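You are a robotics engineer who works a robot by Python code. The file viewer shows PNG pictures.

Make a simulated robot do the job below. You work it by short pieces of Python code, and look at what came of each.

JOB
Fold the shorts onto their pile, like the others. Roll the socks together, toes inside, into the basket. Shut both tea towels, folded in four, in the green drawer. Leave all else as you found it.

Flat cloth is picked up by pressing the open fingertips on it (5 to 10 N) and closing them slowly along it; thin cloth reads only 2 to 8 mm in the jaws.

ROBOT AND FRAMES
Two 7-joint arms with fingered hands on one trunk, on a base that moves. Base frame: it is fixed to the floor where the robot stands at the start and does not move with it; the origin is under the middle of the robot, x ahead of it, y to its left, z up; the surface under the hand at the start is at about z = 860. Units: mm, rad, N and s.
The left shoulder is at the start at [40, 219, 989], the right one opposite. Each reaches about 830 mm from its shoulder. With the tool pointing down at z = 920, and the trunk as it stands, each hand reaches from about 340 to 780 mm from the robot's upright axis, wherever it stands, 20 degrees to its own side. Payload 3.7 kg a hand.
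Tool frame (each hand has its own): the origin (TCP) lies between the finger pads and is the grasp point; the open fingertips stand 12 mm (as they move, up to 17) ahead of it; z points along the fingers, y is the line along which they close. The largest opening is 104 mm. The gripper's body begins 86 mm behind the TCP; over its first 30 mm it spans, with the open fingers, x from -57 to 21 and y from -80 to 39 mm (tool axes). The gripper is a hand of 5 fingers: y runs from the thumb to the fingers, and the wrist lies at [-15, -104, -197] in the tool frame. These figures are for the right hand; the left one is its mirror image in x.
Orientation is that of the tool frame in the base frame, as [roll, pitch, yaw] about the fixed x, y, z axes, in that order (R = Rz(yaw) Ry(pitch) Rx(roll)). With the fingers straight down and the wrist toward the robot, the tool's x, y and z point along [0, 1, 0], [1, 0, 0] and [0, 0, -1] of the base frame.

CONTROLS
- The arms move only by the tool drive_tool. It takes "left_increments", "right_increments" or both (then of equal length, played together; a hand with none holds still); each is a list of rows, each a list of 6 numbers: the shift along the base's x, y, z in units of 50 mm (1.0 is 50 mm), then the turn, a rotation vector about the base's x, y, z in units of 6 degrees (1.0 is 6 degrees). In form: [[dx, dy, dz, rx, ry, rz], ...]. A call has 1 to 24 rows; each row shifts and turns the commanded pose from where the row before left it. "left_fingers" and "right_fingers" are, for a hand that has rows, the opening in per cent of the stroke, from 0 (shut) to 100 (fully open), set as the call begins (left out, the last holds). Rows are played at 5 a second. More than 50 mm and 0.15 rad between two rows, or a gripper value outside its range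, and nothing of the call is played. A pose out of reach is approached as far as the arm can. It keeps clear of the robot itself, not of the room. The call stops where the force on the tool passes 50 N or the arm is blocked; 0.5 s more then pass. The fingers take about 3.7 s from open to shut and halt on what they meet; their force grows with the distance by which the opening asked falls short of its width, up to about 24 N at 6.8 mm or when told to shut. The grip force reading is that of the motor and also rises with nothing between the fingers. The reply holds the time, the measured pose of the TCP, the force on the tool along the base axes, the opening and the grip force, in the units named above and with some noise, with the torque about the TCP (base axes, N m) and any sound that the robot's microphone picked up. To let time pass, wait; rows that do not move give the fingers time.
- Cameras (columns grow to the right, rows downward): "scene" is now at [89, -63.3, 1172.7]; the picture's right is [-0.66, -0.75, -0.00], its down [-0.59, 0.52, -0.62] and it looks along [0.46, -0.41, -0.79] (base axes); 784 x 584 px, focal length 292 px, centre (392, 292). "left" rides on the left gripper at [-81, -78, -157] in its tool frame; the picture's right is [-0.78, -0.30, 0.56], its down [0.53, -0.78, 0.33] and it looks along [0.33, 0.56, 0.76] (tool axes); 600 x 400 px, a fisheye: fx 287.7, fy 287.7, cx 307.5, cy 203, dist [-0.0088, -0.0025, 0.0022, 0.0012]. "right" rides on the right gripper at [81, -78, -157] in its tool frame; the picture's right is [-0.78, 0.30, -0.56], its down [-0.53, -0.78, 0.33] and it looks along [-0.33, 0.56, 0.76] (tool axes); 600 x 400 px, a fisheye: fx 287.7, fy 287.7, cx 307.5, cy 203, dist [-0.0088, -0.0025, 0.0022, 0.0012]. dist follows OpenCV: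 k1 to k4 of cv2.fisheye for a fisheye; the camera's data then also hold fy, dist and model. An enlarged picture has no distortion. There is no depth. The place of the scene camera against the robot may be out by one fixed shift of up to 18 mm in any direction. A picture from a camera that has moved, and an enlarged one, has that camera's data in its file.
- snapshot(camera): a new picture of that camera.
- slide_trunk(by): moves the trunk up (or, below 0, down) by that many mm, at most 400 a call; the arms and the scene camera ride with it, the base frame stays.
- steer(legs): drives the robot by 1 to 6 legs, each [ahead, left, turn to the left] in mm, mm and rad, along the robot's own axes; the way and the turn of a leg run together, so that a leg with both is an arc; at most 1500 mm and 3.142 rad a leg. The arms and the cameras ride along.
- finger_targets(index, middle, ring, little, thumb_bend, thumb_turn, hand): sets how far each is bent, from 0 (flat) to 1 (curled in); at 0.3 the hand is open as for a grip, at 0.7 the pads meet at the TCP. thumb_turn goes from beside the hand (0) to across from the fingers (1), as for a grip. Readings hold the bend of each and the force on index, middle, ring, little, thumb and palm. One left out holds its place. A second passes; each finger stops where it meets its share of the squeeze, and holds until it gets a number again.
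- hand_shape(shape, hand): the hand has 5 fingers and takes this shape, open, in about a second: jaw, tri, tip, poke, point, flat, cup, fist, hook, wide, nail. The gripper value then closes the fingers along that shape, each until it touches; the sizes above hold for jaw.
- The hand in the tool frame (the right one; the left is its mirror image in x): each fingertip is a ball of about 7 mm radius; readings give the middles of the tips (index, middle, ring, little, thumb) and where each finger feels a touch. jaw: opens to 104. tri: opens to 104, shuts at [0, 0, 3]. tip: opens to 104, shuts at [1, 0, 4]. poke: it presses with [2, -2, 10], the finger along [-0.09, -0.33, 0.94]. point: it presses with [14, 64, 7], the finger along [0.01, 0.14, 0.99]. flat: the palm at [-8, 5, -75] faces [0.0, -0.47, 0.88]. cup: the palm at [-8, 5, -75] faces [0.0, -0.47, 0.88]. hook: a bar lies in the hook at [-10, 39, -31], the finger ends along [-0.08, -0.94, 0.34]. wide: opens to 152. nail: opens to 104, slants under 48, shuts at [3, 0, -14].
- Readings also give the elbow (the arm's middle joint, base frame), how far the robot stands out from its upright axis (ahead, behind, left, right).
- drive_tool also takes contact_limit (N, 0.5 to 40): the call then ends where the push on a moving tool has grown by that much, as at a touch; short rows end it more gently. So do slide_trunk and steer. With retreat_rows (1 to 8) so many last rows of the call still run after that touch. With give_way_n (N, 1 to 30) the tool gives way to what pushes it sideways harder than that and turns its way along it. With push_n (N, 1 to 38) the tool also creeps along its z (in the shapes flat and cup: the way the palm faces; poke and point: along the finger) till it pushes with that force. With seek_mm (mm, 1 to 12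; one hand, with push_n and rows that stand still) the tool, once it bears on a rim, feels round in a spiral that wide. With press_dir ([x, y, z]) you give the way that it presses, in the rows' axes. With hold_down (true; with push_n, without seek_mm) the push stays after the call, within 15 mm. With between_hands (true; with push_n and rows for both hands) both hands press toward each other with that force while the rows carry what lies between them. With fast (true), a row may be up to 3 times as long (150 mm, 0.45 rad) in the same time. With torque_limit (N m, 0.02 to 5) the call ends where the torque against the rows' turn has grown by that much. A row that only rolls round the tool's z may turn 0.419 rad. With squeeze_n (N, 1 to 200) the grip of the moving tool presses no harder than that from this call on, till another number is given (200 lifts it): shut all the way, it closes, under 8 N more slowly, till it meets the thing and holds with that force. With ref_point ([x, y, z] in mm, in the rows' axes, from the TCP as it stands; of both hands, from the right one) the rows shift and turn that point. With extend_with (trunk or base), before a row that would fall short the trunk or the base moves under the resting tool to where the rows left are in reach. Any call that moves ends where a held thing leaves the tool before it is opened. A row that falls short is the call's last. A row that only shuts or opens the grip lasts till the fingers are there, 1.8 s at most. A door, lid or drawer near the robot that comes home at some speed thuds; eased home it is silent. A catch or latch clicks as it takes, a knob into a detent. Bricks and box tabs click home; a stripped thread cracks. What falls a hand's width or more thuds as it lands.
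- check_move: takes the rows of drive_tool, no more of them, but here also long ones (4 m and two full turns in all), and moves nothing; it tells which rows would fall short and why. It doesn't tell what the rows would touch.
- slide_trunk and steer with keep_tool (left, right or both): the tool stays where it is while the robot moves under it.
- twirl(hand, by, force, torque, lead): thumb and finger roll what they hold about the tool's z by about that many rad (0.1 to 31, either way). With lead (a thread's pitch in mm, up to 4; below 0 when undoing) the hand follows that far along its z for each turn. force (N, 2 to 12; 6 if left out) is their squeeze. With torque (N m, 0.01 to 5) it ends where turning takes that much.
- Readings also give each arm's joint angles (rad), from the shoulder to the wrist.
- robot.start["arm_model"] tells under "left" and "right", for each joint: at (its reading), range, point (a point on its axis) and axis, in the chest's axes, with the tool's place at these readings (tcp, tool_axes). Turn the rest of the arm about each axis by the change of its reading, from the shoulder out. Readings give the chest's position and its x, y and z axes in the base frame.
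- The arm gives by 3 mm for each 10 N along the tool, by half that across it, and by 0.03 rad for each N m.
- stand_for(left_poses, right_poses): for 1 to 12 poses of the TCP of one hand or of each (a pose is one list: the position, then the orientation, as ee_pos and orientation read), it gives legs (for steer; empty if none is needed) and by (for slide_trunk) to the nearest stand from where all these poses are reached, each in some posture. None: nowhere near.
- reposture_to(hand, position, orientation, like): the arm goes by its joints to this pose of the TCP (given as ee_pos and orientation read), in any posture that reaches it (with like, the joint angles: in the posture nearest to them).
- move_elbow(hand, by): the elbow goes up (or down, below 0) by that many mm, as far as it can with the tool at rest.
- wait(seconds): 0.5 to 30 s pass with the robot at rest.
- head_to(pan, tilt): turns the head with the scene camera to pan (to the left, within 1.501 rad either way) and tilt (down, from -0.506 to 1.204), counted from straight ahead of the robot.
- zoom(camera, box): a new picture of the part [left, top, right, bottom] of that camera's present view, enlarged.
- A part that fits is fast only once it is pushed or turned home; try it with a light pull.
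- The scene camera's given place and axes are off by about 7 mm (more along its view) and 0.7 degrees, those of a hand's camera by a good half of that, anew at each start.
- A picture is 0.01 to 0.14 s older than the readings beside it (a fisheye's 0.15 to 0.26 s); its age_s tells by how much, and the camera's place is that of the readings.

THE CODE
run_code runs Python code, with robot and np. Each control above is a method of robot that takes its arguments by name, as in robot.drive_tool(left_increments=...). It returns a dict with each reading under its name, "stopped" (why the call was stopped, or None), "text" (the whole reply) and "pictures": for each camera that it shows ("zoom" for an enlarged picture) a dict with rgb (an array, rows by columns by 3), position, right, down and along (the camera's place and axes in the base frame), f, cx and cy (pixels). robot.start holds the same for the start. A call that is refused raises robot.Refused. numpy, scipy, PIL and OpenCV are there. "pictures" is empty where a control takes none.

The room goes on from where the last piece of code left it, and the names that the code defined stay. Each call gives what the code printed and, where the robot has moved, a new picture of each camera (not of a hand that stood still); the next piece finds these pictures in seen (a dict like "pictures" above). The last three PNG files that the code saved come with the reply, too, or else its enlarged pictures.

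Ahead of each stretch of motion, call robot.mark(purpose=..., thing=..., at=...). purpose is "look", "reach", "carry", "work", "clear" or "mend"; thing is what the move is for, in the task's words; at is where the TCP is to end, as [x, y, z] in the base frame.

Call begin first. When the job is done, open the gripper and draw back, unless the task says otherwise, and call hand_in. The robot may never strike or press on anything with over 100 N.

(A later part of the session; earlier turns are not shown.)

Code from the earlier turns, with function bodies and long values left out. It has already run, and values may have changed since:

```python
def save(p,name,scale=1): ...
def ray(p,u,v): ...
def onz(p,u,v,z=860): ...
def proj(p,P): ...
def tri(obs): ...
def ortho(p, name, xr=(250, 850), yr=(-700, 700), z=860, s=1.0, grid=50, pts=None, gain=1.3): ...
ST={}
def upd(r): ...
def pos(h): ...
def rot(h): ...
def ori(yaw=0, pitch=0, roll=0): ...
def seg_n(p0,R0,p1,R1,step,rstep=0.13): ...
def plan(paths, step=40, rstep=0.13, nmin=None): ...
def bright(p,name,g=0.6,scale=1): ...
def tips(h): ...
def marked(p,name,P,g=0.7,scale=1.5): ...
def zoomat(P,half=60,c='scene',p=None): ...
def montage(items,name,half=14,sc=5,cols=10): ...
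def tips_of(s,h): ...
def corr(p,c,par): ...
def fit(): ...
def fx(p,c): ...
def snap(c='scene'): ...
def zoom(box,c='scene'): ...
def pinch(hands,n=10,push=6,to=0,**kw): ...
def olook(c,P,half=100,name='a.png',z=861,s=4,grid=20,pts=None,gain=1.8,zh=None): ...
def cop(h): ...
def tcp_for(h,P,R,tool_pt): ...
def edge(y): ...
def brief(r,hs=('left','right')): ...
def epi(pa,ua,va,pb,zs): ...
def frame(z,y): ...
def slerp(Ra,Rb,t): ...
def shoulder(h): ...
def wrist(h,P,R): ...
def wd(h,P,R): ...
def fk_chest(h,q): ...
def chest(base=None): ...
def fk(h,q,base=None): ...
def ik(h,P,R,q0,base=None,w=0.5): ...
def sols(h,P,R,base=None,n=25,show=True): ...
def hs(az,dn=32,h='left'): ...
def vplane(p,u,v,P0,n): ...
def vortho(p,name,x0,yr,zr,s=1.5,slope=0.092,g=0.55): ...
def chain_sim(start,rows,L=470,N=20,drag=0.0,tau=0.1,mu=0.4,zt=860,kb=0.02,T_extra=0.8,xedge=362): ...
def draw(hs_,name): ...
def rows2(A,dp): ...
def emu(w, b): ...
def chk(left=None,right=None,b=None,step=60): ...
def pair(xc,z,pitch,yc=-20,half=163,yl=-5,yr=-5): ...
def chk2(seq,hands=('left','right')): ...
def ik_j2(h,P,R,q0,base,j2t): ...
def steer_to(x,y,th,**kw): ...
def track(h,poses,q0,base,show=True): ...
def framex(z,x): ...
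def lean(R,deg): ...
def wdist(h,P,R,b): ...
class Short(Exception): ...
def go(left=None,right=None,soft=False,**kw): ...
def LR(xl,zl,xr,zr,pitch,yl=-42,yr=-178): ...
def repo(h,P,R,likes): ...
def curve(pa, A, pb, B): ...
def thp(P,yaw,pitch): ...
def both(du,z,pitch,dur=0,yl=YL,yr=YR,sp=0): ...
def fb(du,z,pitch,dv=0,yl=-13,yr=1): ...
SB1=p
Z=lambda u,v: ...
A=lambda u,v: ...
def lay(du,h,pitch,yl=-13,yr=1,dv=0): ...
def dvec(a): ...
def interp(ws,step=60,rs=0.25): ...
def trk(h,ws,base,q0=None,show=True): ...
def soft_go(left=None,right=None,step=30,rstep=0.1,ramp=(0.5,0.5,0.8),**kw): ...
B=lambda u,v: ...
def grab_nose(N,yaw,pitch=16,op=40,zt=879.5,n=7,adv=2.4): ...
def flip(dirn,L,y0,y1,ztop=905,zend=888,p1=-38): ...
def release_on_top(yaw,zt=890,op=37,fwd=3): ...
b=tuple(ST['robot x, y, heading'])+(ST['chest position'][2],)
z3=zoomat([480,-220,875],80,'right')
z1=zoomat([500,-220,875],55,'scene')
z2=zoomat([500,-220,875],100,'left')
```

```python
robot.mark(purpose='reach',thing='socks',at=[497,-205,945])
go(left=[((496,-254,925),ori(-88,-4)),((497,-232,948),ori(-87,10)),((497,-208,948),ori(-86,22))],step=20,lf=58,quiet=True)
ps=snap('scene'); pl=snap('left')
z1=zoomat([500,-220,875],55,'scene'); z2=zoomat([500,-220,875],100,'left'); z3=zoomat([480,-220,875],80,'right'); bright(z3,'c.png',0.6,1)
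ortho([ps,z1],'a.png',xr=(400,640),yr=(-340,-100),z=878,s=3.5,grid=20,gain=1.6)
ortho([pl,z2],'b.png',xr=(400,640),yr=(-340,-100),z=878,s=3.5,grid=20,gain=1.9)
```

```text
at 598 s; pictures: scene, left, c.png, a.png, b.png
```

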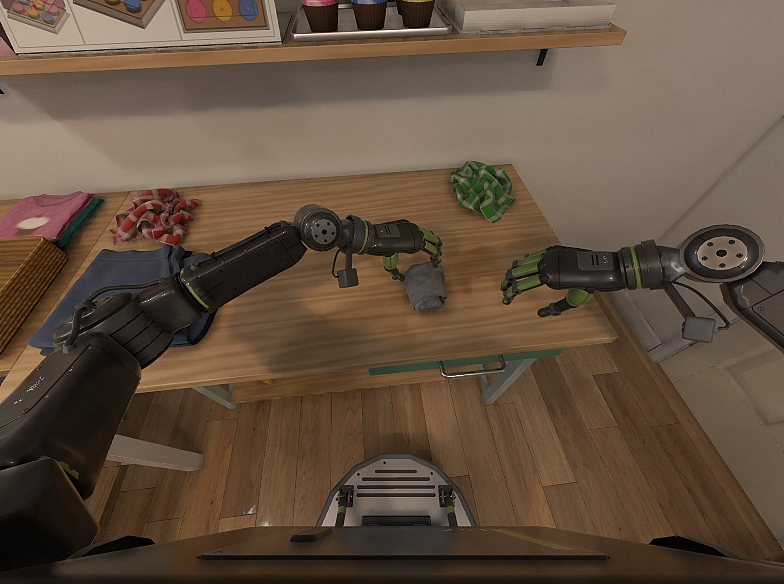

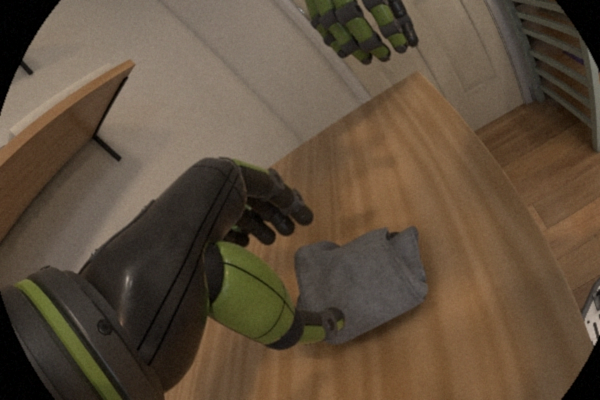

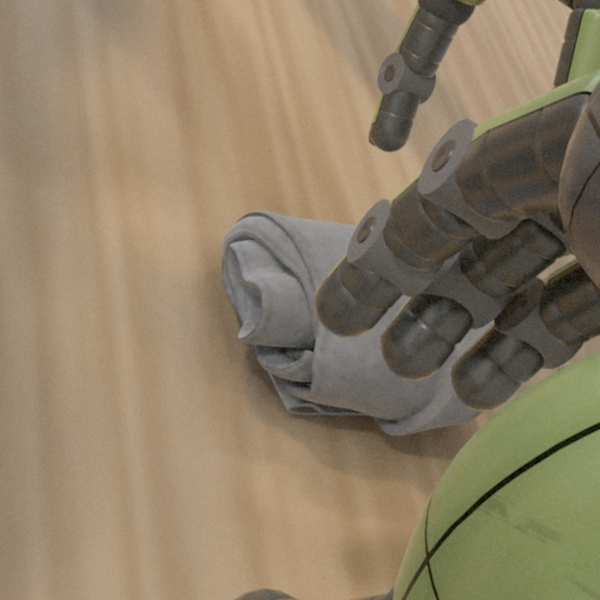

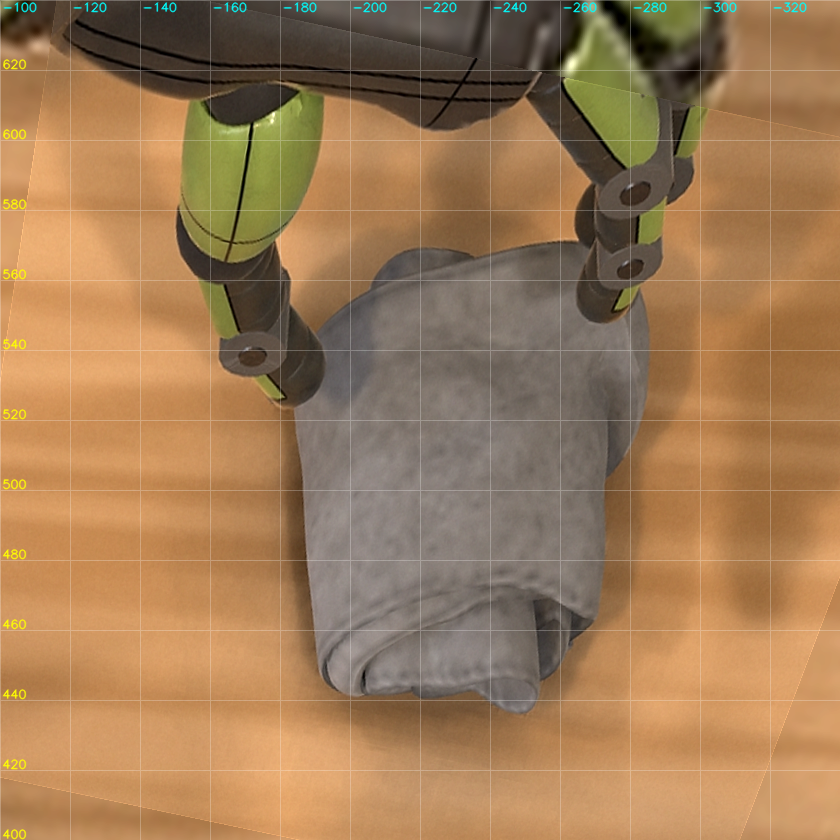

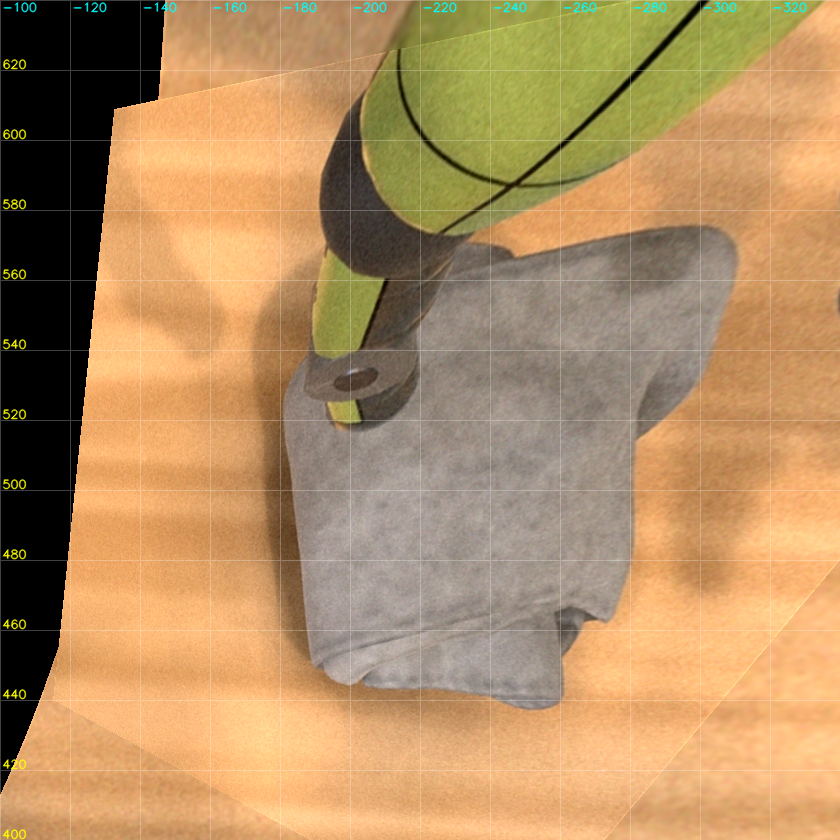

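```python
robot.mark(purpose='reach',thing='socks',at=[498,-222,884])
grab_nose((496,-185),-87,pitch=24,op=55,zt=885,n=8,adv=2.2)
z1=zoomat([500,-220,875],55,'scene'); bright(z1,'a.png',0.6,1)
z2=zoomat([500,-220,875],100,'left'); bright(z2,'b.png',0.6,1)
z3=zoomat([480,-220,875],70,'right'); bright(z3,'c.png',0.6,1)
print(ST['right_elbow'],ST['stands out'],ST['chest position'])
```

```text
[ 496.2 -205.3  884.4] [0.0, 0.0, 0.0, 0.0, 1.4, 0.0] [0.1, 0.0, 2.6]
t 602.7 stopped: None
  left [497.2, -224.8, 883.9] y [ 0.05 -0.91  0.41] z [ 0.02 -0.41 -0.91] F [0.4, -0.6, 5.7] w 11.0 gf 24.6 ff [0.1, 0.0, 0.0, 0.1, 0.0, 0.0] elb [351.1, 204.1, 1037.9]
  >> left_mean force: [0.1, -0.27, 6.02]
  >> right_mean force: [-0.32, 0.39, 0.26]
  >> stops so far: 4, the hardest at 55 N
[[-7.0, 13.7, 4.0], [10.7, 11.5, 4.9], [27.9, 9.0, 0.4], [42.6, 7.9, -10.8], [-1.0, -14.1, 2.2]]
[9.1, -584.9, 1111.0] [570.0, 300.0, 400.0, 590.0] [16.8, -65.8, 1219.2]
at 604 s; pictures: scene, left, a.png, b.png, c.png
```

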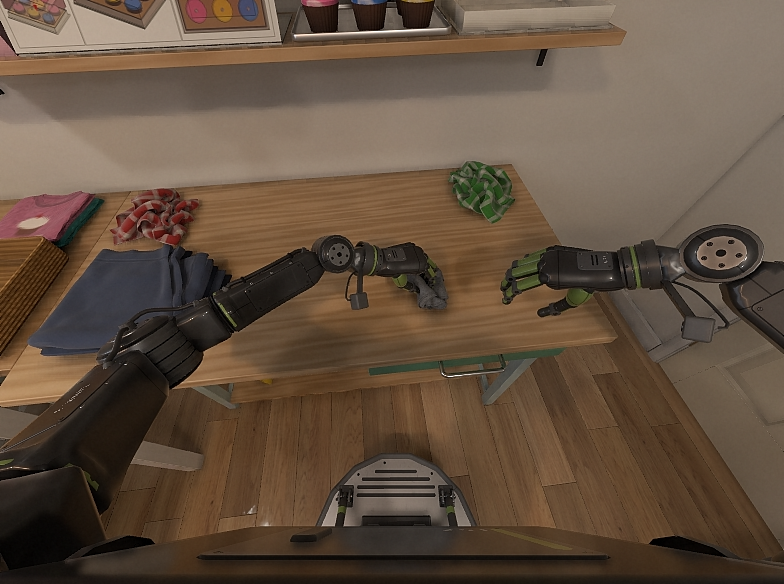

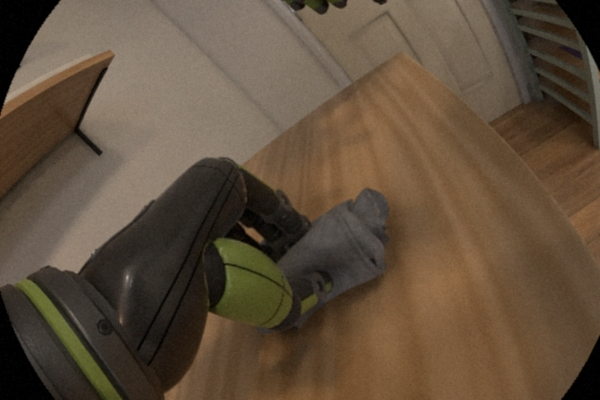

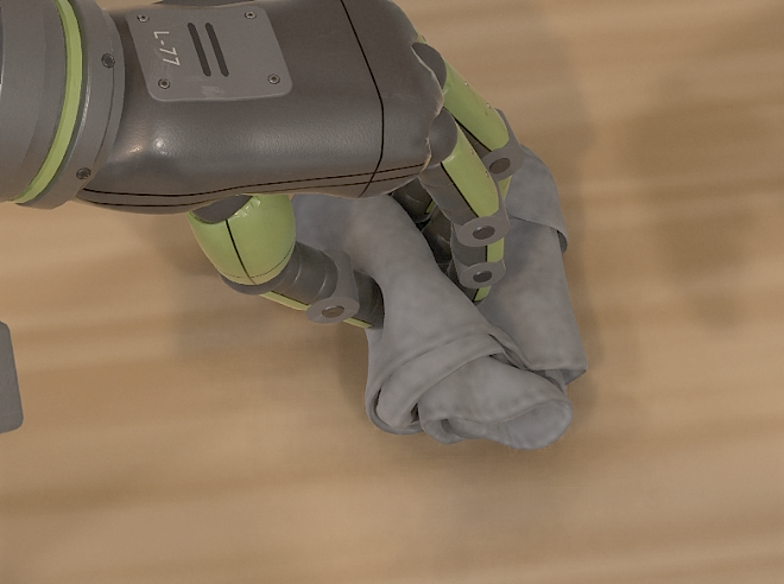

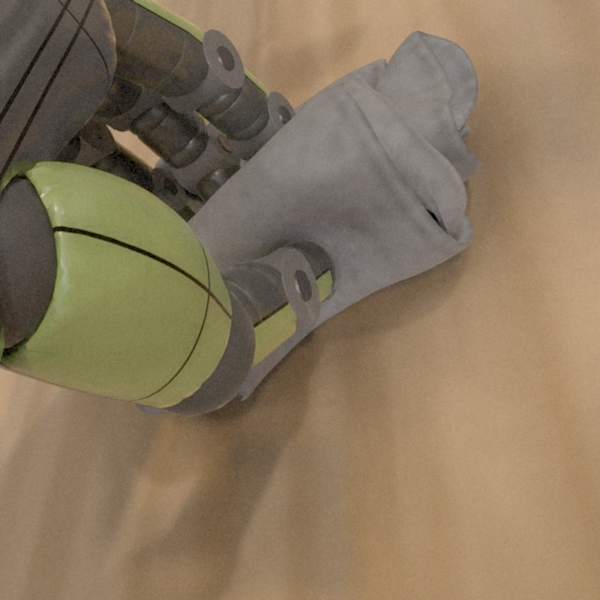

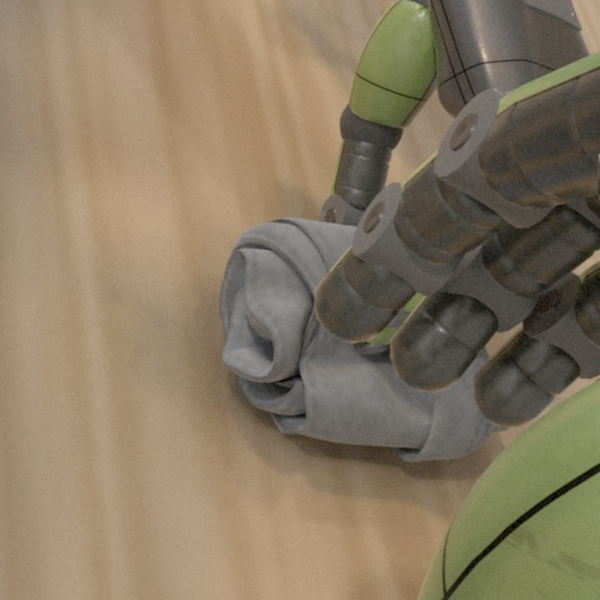

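```python
robot.mark(purpose='carry',thing='socks',at=[630,750,895])
b2=(70,190,0.1,ST['chest position'][2])
W1=[((497,-222,930),ori(-85,24)),((505,-190,990),ori(-75,24)),((530,-90,1030),ori(-52,24)),((560,30,1040),ori(-30,24))]
q=trk('left',[(pos('left'),rot('left'))]+W1,b)
go(left=W1,step=32,rstep=0.1)
z1=zoomat(pos('left')-[0,0,30],60,'scene'); bright(z1,'a.png',0.6,1)
z2=zoomat(pos('left')-[0,0,30],110,'left'); bright(z2,'b.png',0.6,1)
```

```text
l [ 497. -225.  884.] [ 0.83  0.37 -1.06  1.41  1.52 -0.72 -0.77] err 0 marg 0.77 elb [ 342.  197. 1021.]
l [ 497 -222  930] [ 0.87  0.4  -1.03  1.54  1.41 -0.76 -0.57] err 0 marg 0.8 elb [ 349.  206. 1033.]
l [ 505 -190  990] [ 0.91  0.51 -0.98  1.76  1.18 -0.81 -0.16] err 0 marg 0.75 elb [ 353.  240. 1053.]
l [ 530  -90 1030] [ 0.86  0.76 -0.87  2.06  0.82 -0.92  0.39] err 0 marg 0.46 elb [ 326.  314. 1073.]
l [ 560   30 1040] [ 0.83  1.06 -0.84  2.17  0.64 -0.96  0.78] err 0 marg 0.34 elb [ 282.  384. 1115.]
t 607.4 stopped: None
  left [559.6, 31.7, 1037.9] y [ 0.79 -0.46  0.41] z [ 0.35 -0.21 -0.91] F [0.4, -0.3, 0.1] w 0.0 gf 24.7 ff [0.0, 0.1, 0.0, 0.0, 0.1, 0.0] elb [275.9, 386.0, 1120.1]
  >> stops so far: 4, the hardest at 55 N
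at 608 s; pictures: scene, left, a.png, b.png
```

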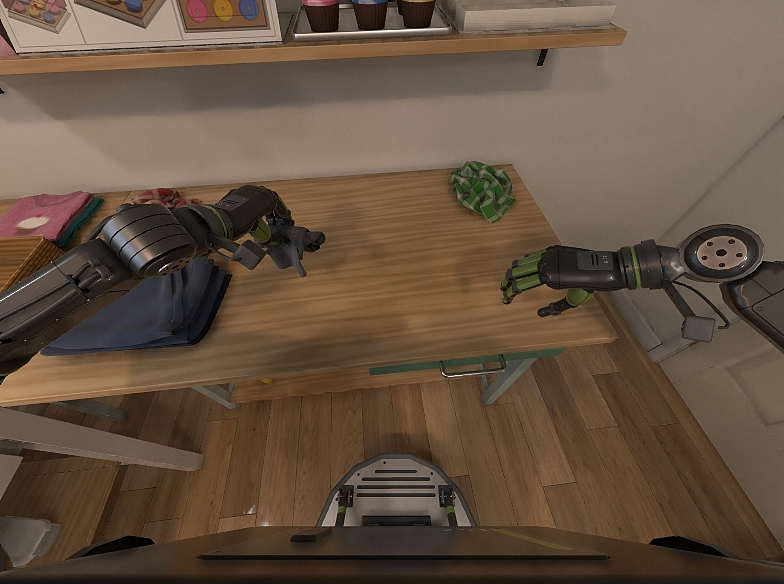

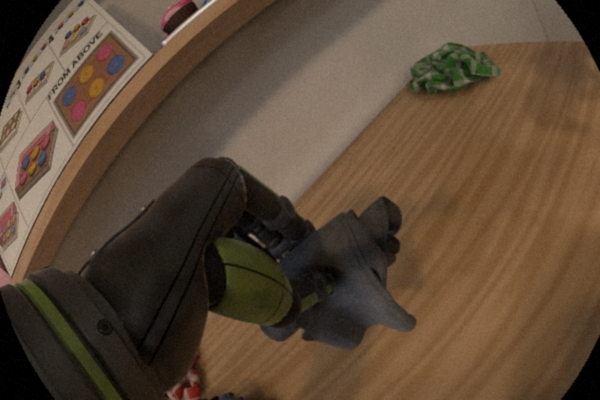

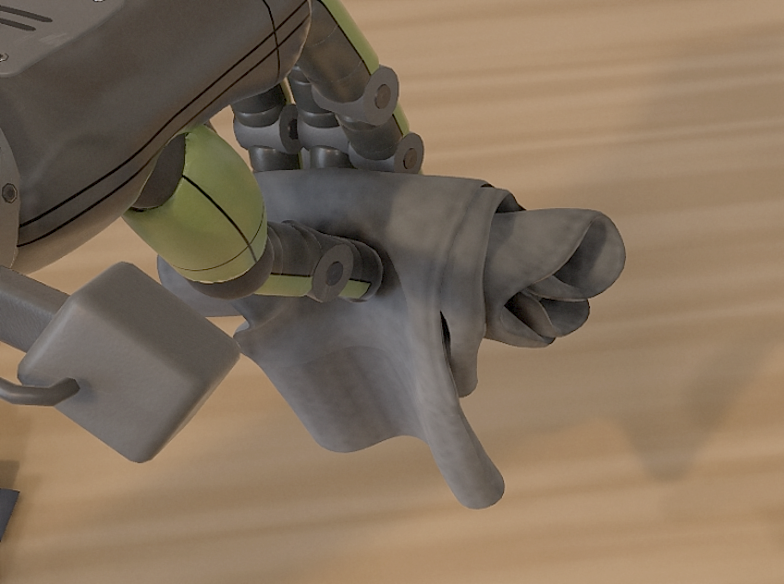

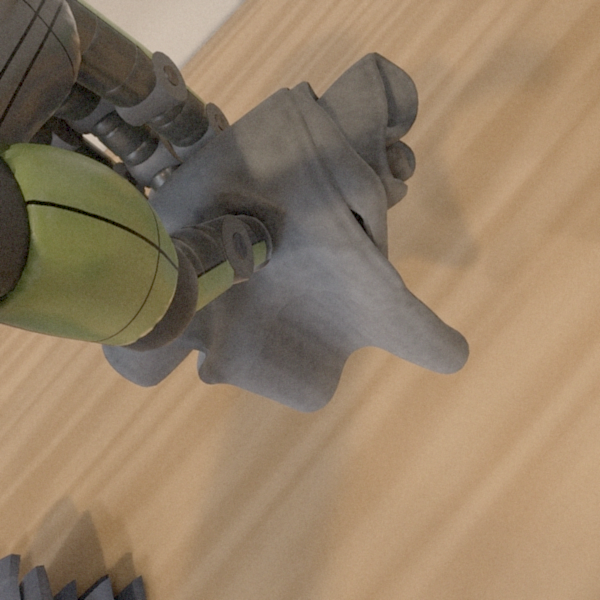

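```python
z3=zoomat(pos('left')-[0,0,30],60,'right'); bright(z3,'c.png',0.6,1)
print(proj(z3,pos('left')), proj(z3,pos('left')-[0,0,50]),proj(z3,pos('left')-[0,0,100]))
print(tri([(z1,478,495),(z2,455,355)]))
print(tri([(z1,345,450),(z2,320,408)]))
print(tri([(z1,615,240),(z2,405,70)]))
print(pos('left'))
ortho(SB1 if isinstance(SB1,(dict,list)) else SB1,'a.png',xr=(400,1000),yr=(250,1050),z=933,s=1.2,grid=50,gain=1.6)
```

```text
[[323.72967842 295.49414557]] [[253.15806689 381.58974122]] [[189.70657522 458.99896924]]
(array([520.3,  20.7, 958. ]), array([0.5, 0.5]))
(array([551.3,  63.5, 952.2]), array([1.9, 1.9]))
(array([ 548.3,  -35.9, 1023.3]), array([1.7, 1.7]))
[ 559.6   31.7 1037.9]
at 608 s; pictures: c.png, a.png
```

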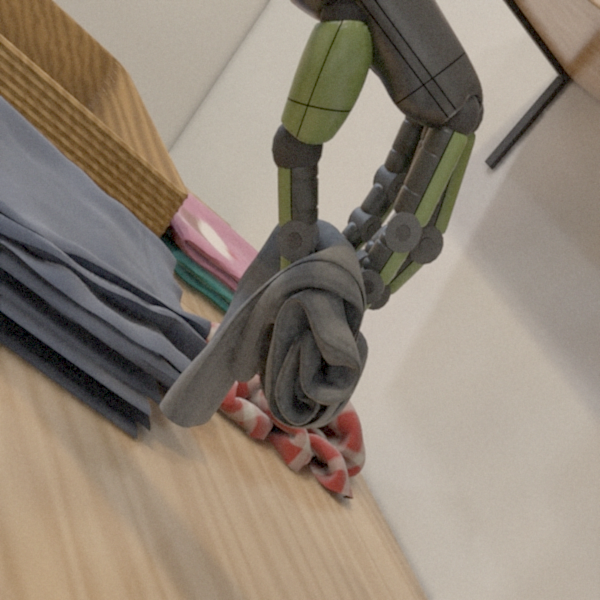

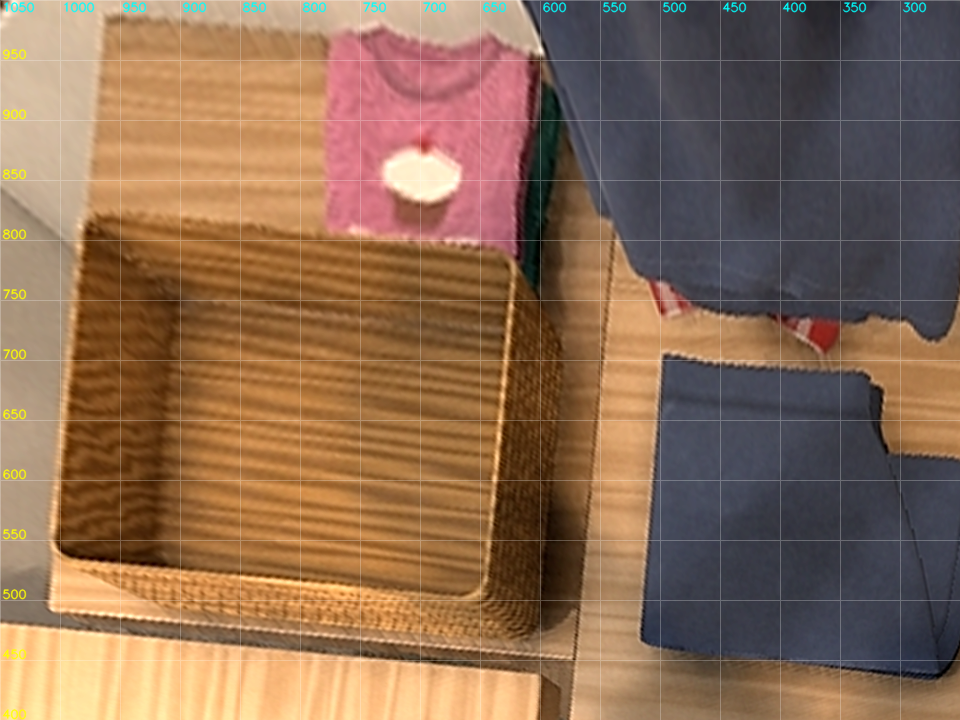

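```python
b2=(90,200,0.1,ST['chest position'][2])
WB=[((583,447,1038),ori(-13,24)),((660,620,1050),ori(3,24)),((730,772,1040),ori(15,24)),((735,775,950),ori(15,24)),((692,764,925),ori(15,24)),((663,756,893),ori(15,24))]
trk('left',WB,b2)
robot.mark(purpose='carry',thing='socks',at=[663,756,893])
steer_to(90,200,0.1)
upd(robot.head_to(pan=0.5,tilt=0.8))
ps=snap('scene'); bright(ps,'a.png',0.6,1.5); print(pos('left'),pos('right'))
ortho(ps,'b.png',xr=(400,1050),yr=(250,1050),z=933,s=1.2,grid=50,gain=1.6)
```

```text
l [ 583  447 1038] [ 0.85  1.07 -0.88  2.17  0.63 -0.95  0.8 ] err 0 marg 0.34 elb [ 214.  706. 1118.]
l [ 660  620 1050] [ 0.95  1.13 -0.85  1.72  0.8  -0.8   0.62] err 0 marg 0.43 elb [ 208.  716. 1141.]
l [ 730  772 1040] [ 1.11  0.92 -0.82  1.03  0.95 -0.68  0.21] err 0 marg 0.98 elb [ 271.  685. 1140.]
l [735 775 950] [ 0.97  0.82 -0.78  0.87  0.97 -0.49  0.11] err 0 marg 0.83 elb [ 279.  666. 1104.]
l [692 764 925] [ 0.76  0.93 -0.69  1.13  0.79 -0.49  0.34] err 0 marg 1.09 elb [ 230.  685. 1084.]
l [663 756 893] [ 0.59  0.96 -0.61  1.23  0.67 -0.45  0.47] err 0 marg 1.2 elb [ 201.  689. 1069.]
base [89.5, 200.8, 0.101] None
[ 582.6  448.3 1038. ] [495.7  18.  989.8]
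at 612 s; pictures: scene, right, left, a.png, b.png
```

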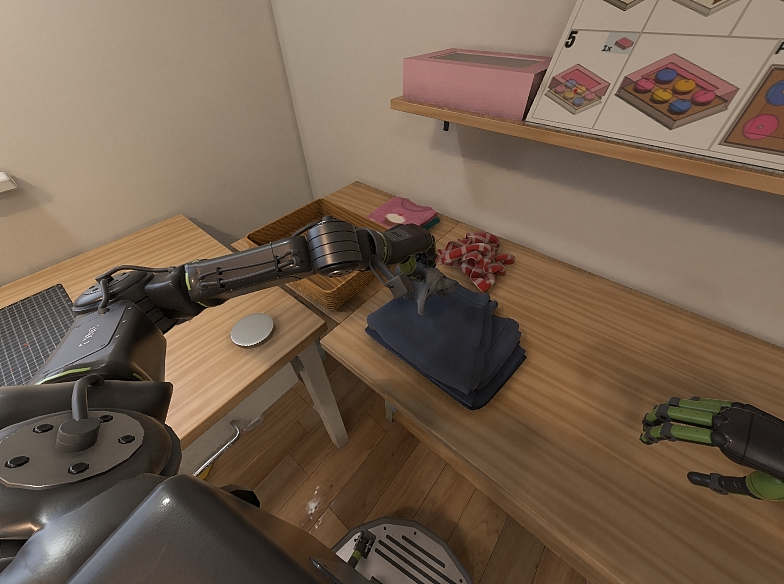

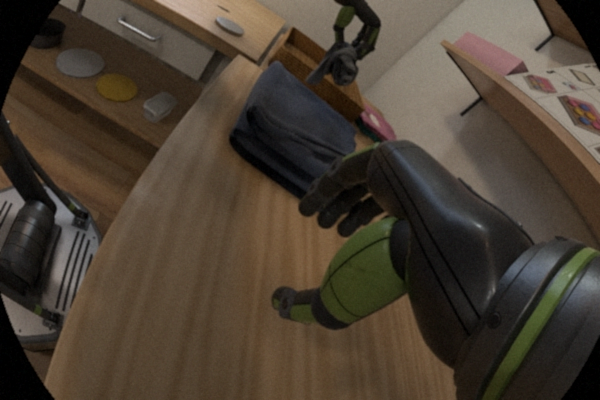

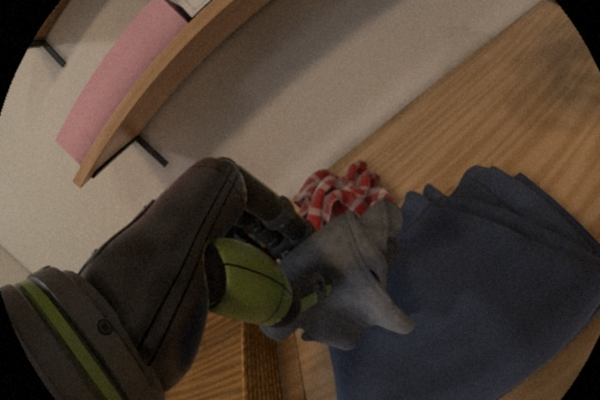

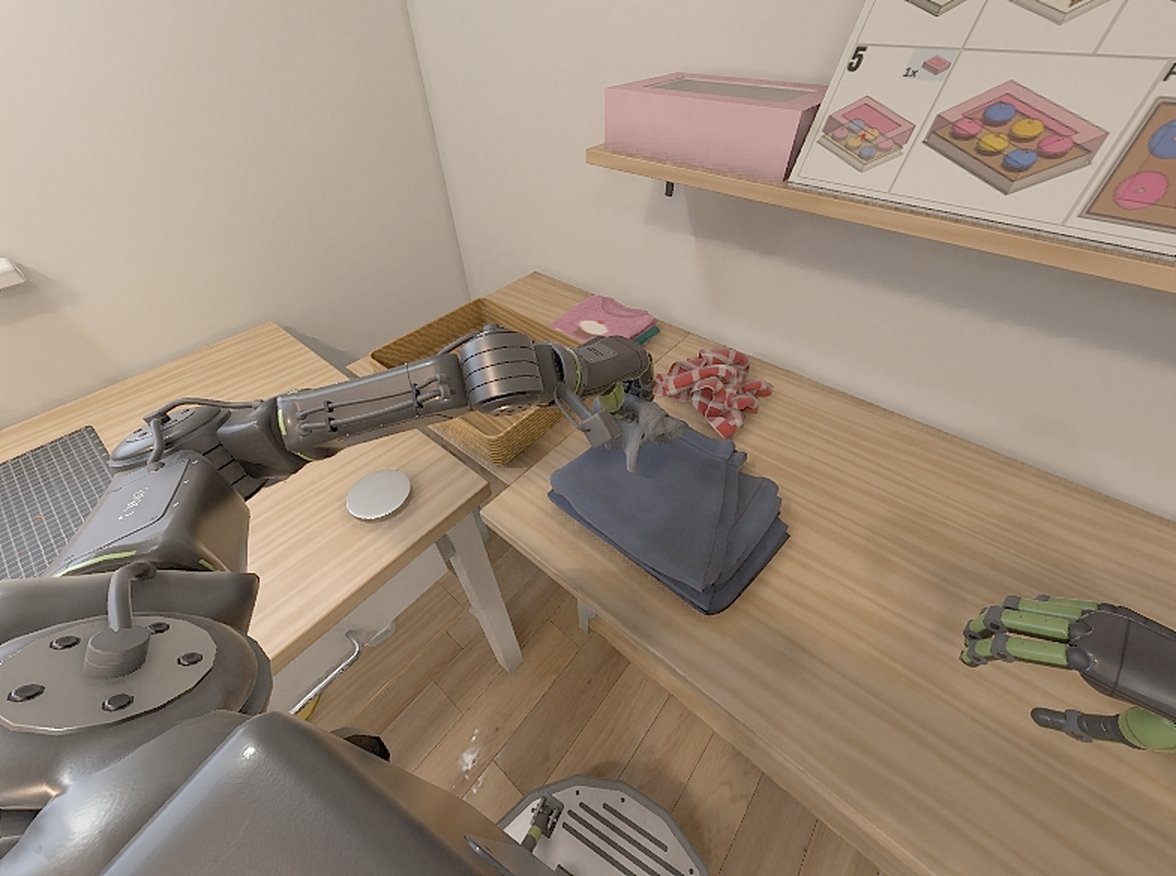

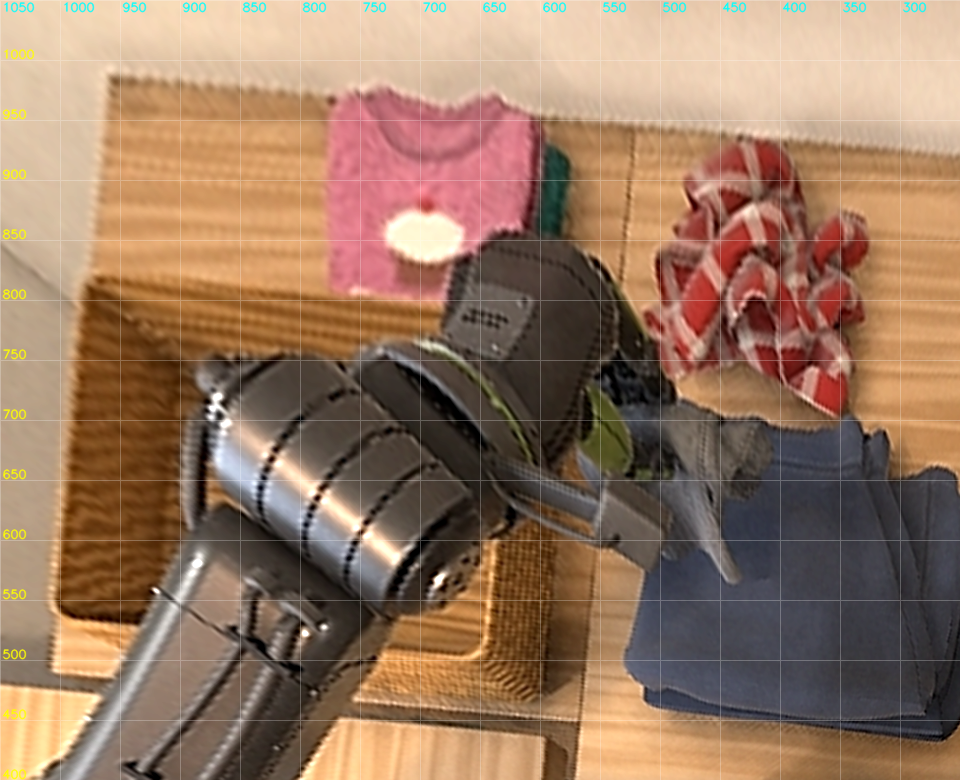

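```python
go(left=[((640,600,1052),ori(0,24)),((705,740,1046),ori(12,24)),((722,772,1010),ori(15,24)),((720,775,965),ori(15,24)),((712,773,944),ori(15,24))],step=28,rstep=0.1)
z1=zoomat(pos('left')-[0,0,30],60,'scene'); bright(z1,'a.png',0.6,1)
z2=zoomat(pos('left')-[0,0,30],130,'left'); bright(z2,'b.png',0.5,1)
```

```text
t 616.2 stopped: None
  left [712.2, 773.2, 943.7] y [0.88 0.24 0.41] z [ 0.39  0.11 -0.91] F [0.6, -0.4, 0.2] w 0.0 gf 24.0 ff [0.0, 0.1, 0.0, 0.1, 0.0, 0.0] elb [250.0, 681.9, 1104.9]
  >> stops so far: 4, the hardest at 55 N
at 617 s; pictures: scene, left, a.png, b.png
```

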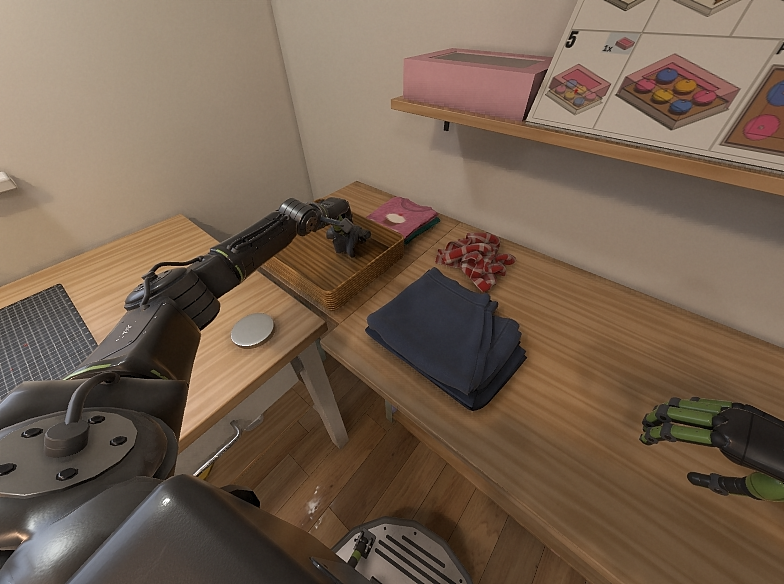

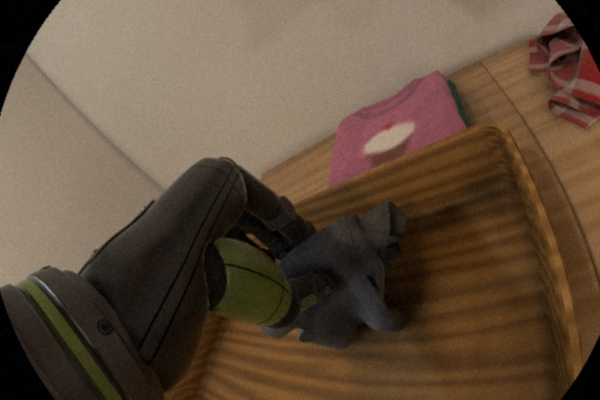

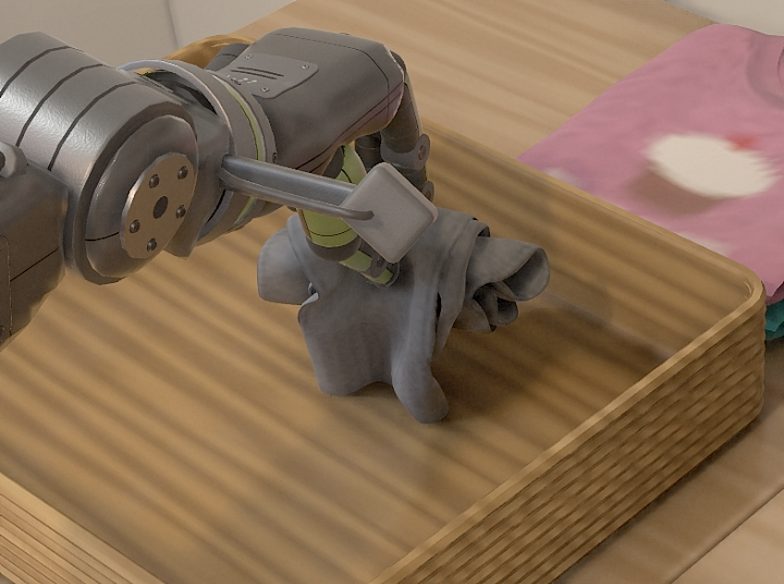

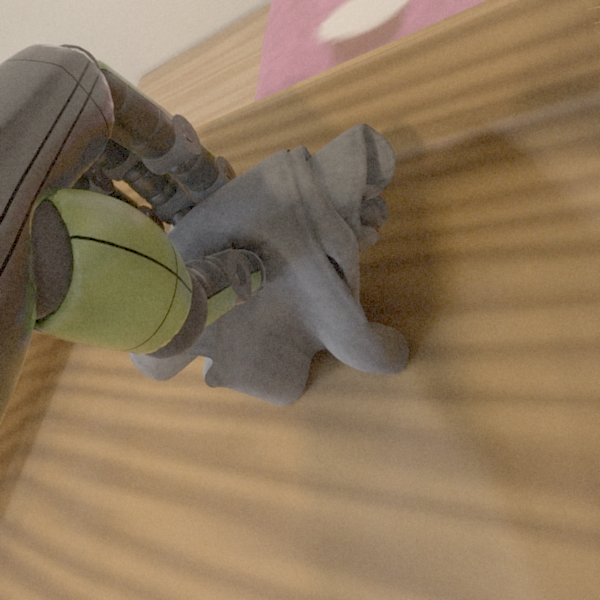

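```python
go(left=[((690,767,938),ori(15,24)),((668,761,926),ori(15,24)),((652,757,910),ori(15,26)),((642,754,896),ori(15,28))],step=10,rstep=0.1)
z1=zoomat(pos('left')-[0,0,10],55,'scene'); bright(z1,'a.png',0.6,1)
z2=zoomat(pos('left')-[0,0,10],120,'left'); bright(z2,'b.png',0.5,1)
```

```text
t 623.0 stopped: None
  left [641.4, 754.0, 897.3] y [0.85 0.23 0.47] z [ 0.45  0.12 -0.88] F [1.3, -0.9, 2.5] w 0.0 gf 24.1 ff [0.0, 0.0, 0.0, 0.0, 0.0, 0.0] elb [170.0, 698.0, 1076.8]
  >> stops so far: 4, the hardest at 55 N
at 624 s; pictures: scene, left, a.png, b.png
```

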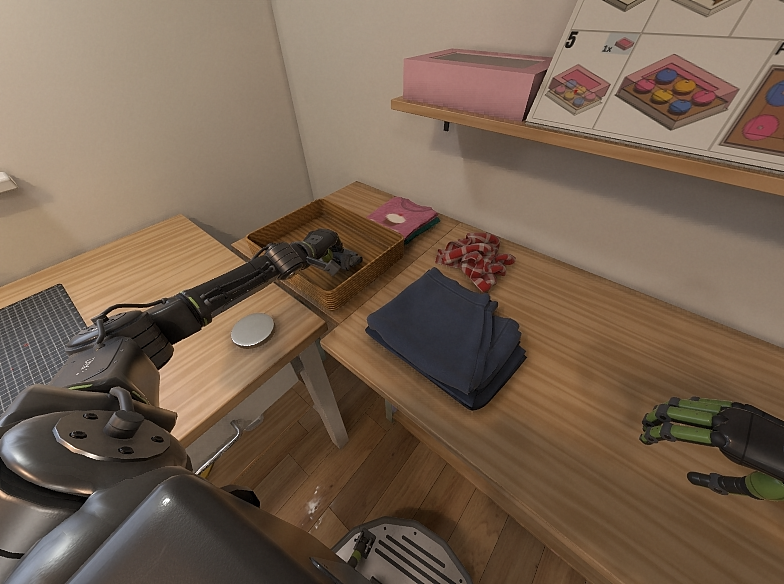

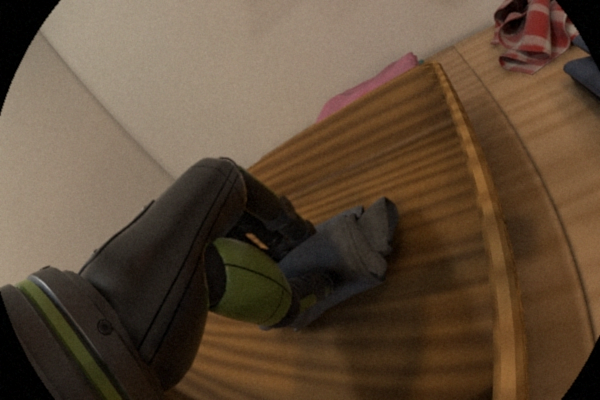

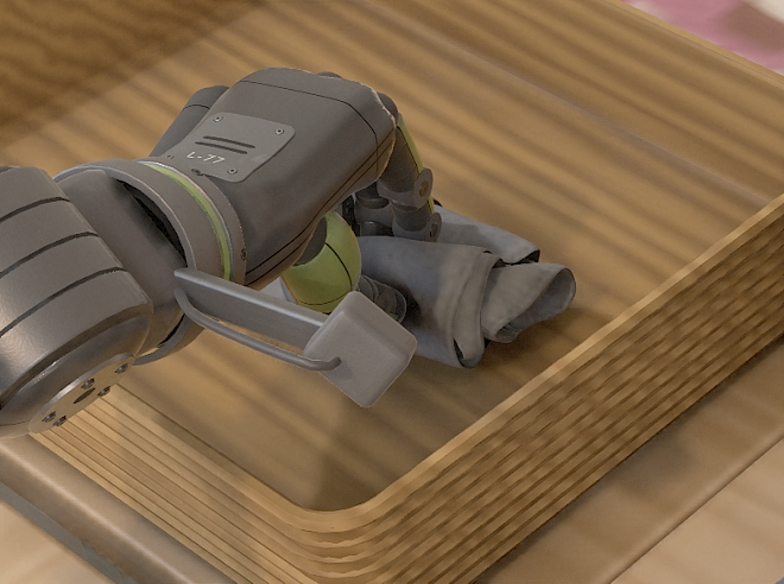

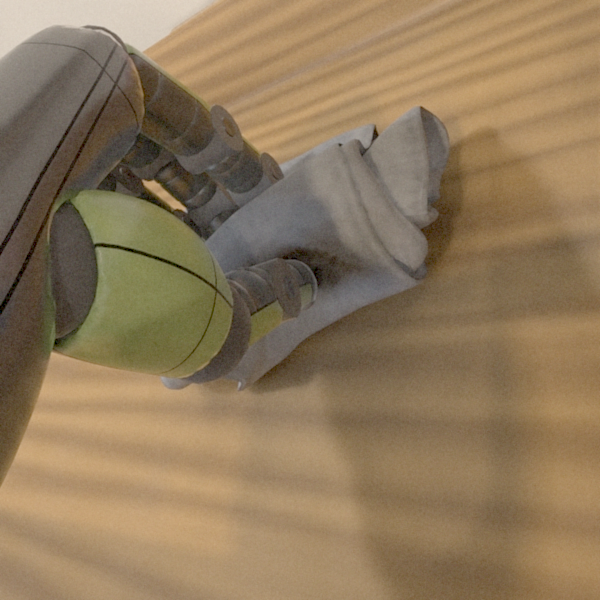

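```python
robot.mark(purpose='clear',thing='socks',at=[640,740,1010])
go(left=[((630,751,901),ori(15,27))],nmin=8,lf=52,quiet=True)
print(ST['left_ft_force'],ST['left_grip_width'])
go(left=[((624,749,925),ori(15,22)),((630,745,970),ori(13,16)),((650,715,1010),ori(8,12))],step=22,rstep=0.1)
z1=zoomat([650,755,880],50,'scene'); bright(z1,'a.png',0.6,1)
z2=zoomat([650,755,880],120,'left'); bright(z2,'b.png',0.5,1)
```

```text
[0.7, -0.5, 0.4] 54.6
t 627.7 stopped: None
  left [649.6, 714.9, 1010.5] y [0.97 0.13 0.2 ] z [ 0.2   0.03 -0.98] F [0.4, 0.0, 0.2] w 54.6 gf 0.1 ff [0.0, 0.0, 0.0, 0.0, 0.1, 0.0] elb [214.0, 709.0, 1138.1]
  >> stops so far: 4, the hardest at 55 N
at 628 s; pictures: scene, left, a.png, b.png
```

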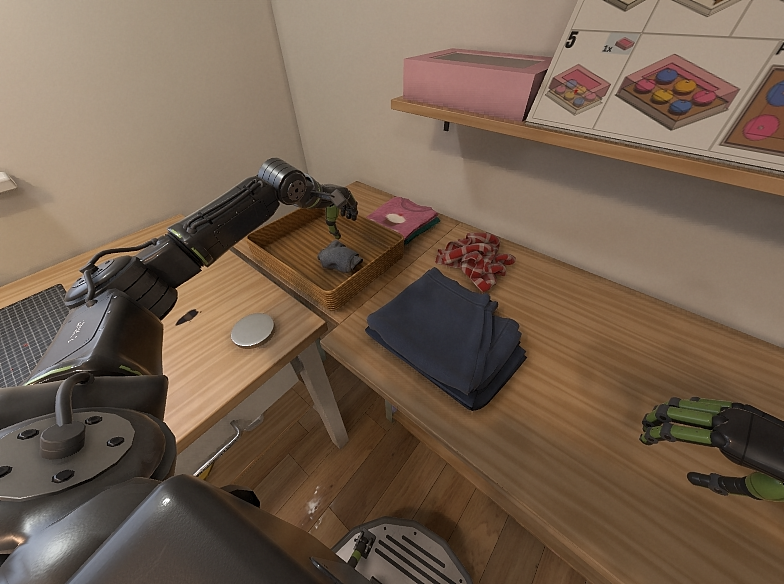

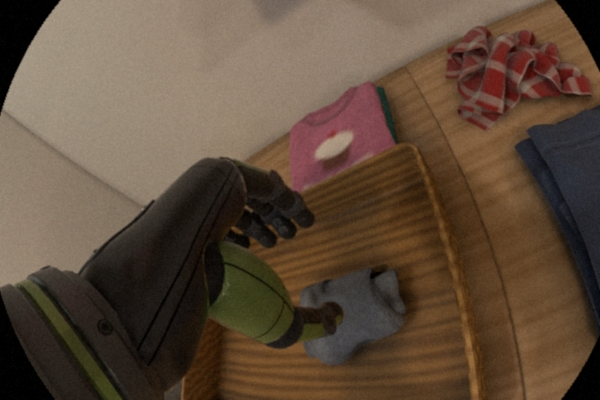

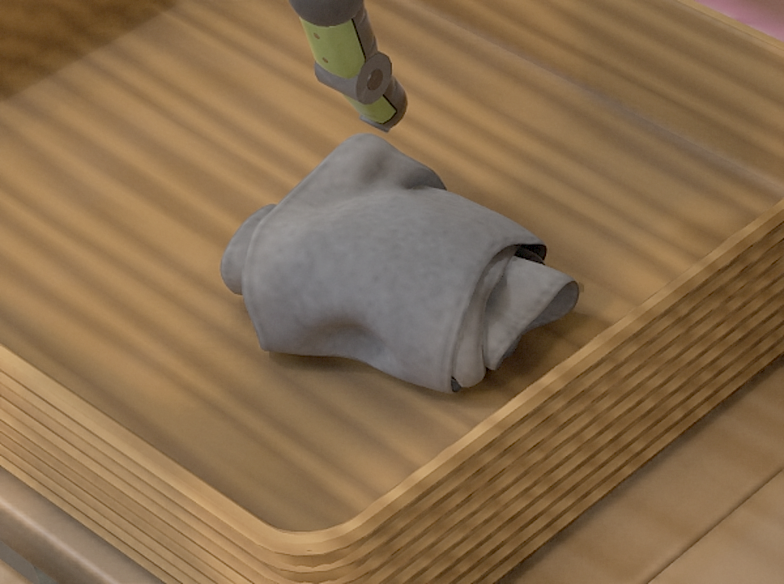

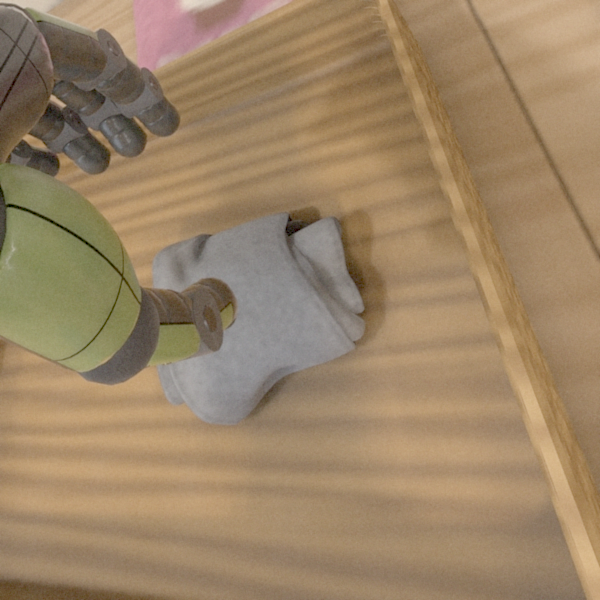

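```python
ps=snap('scene'); pl=snap('left')
zr1=zoomat([860,440,880],52,'scene'); bright(zr1,'a.png',0.65,1.5)
zr2=zoomat([860,440,880],82,'left'); bright(zr2,'b.png',0.6,1.5)
ortho([ps,zr1],'c.png',xr=(720,1040),yr=(290,600),z=865,s=3,grid=20,gain=1.6)
```

```text
at 628 s; pictures: a.png, b.png, c.png
```

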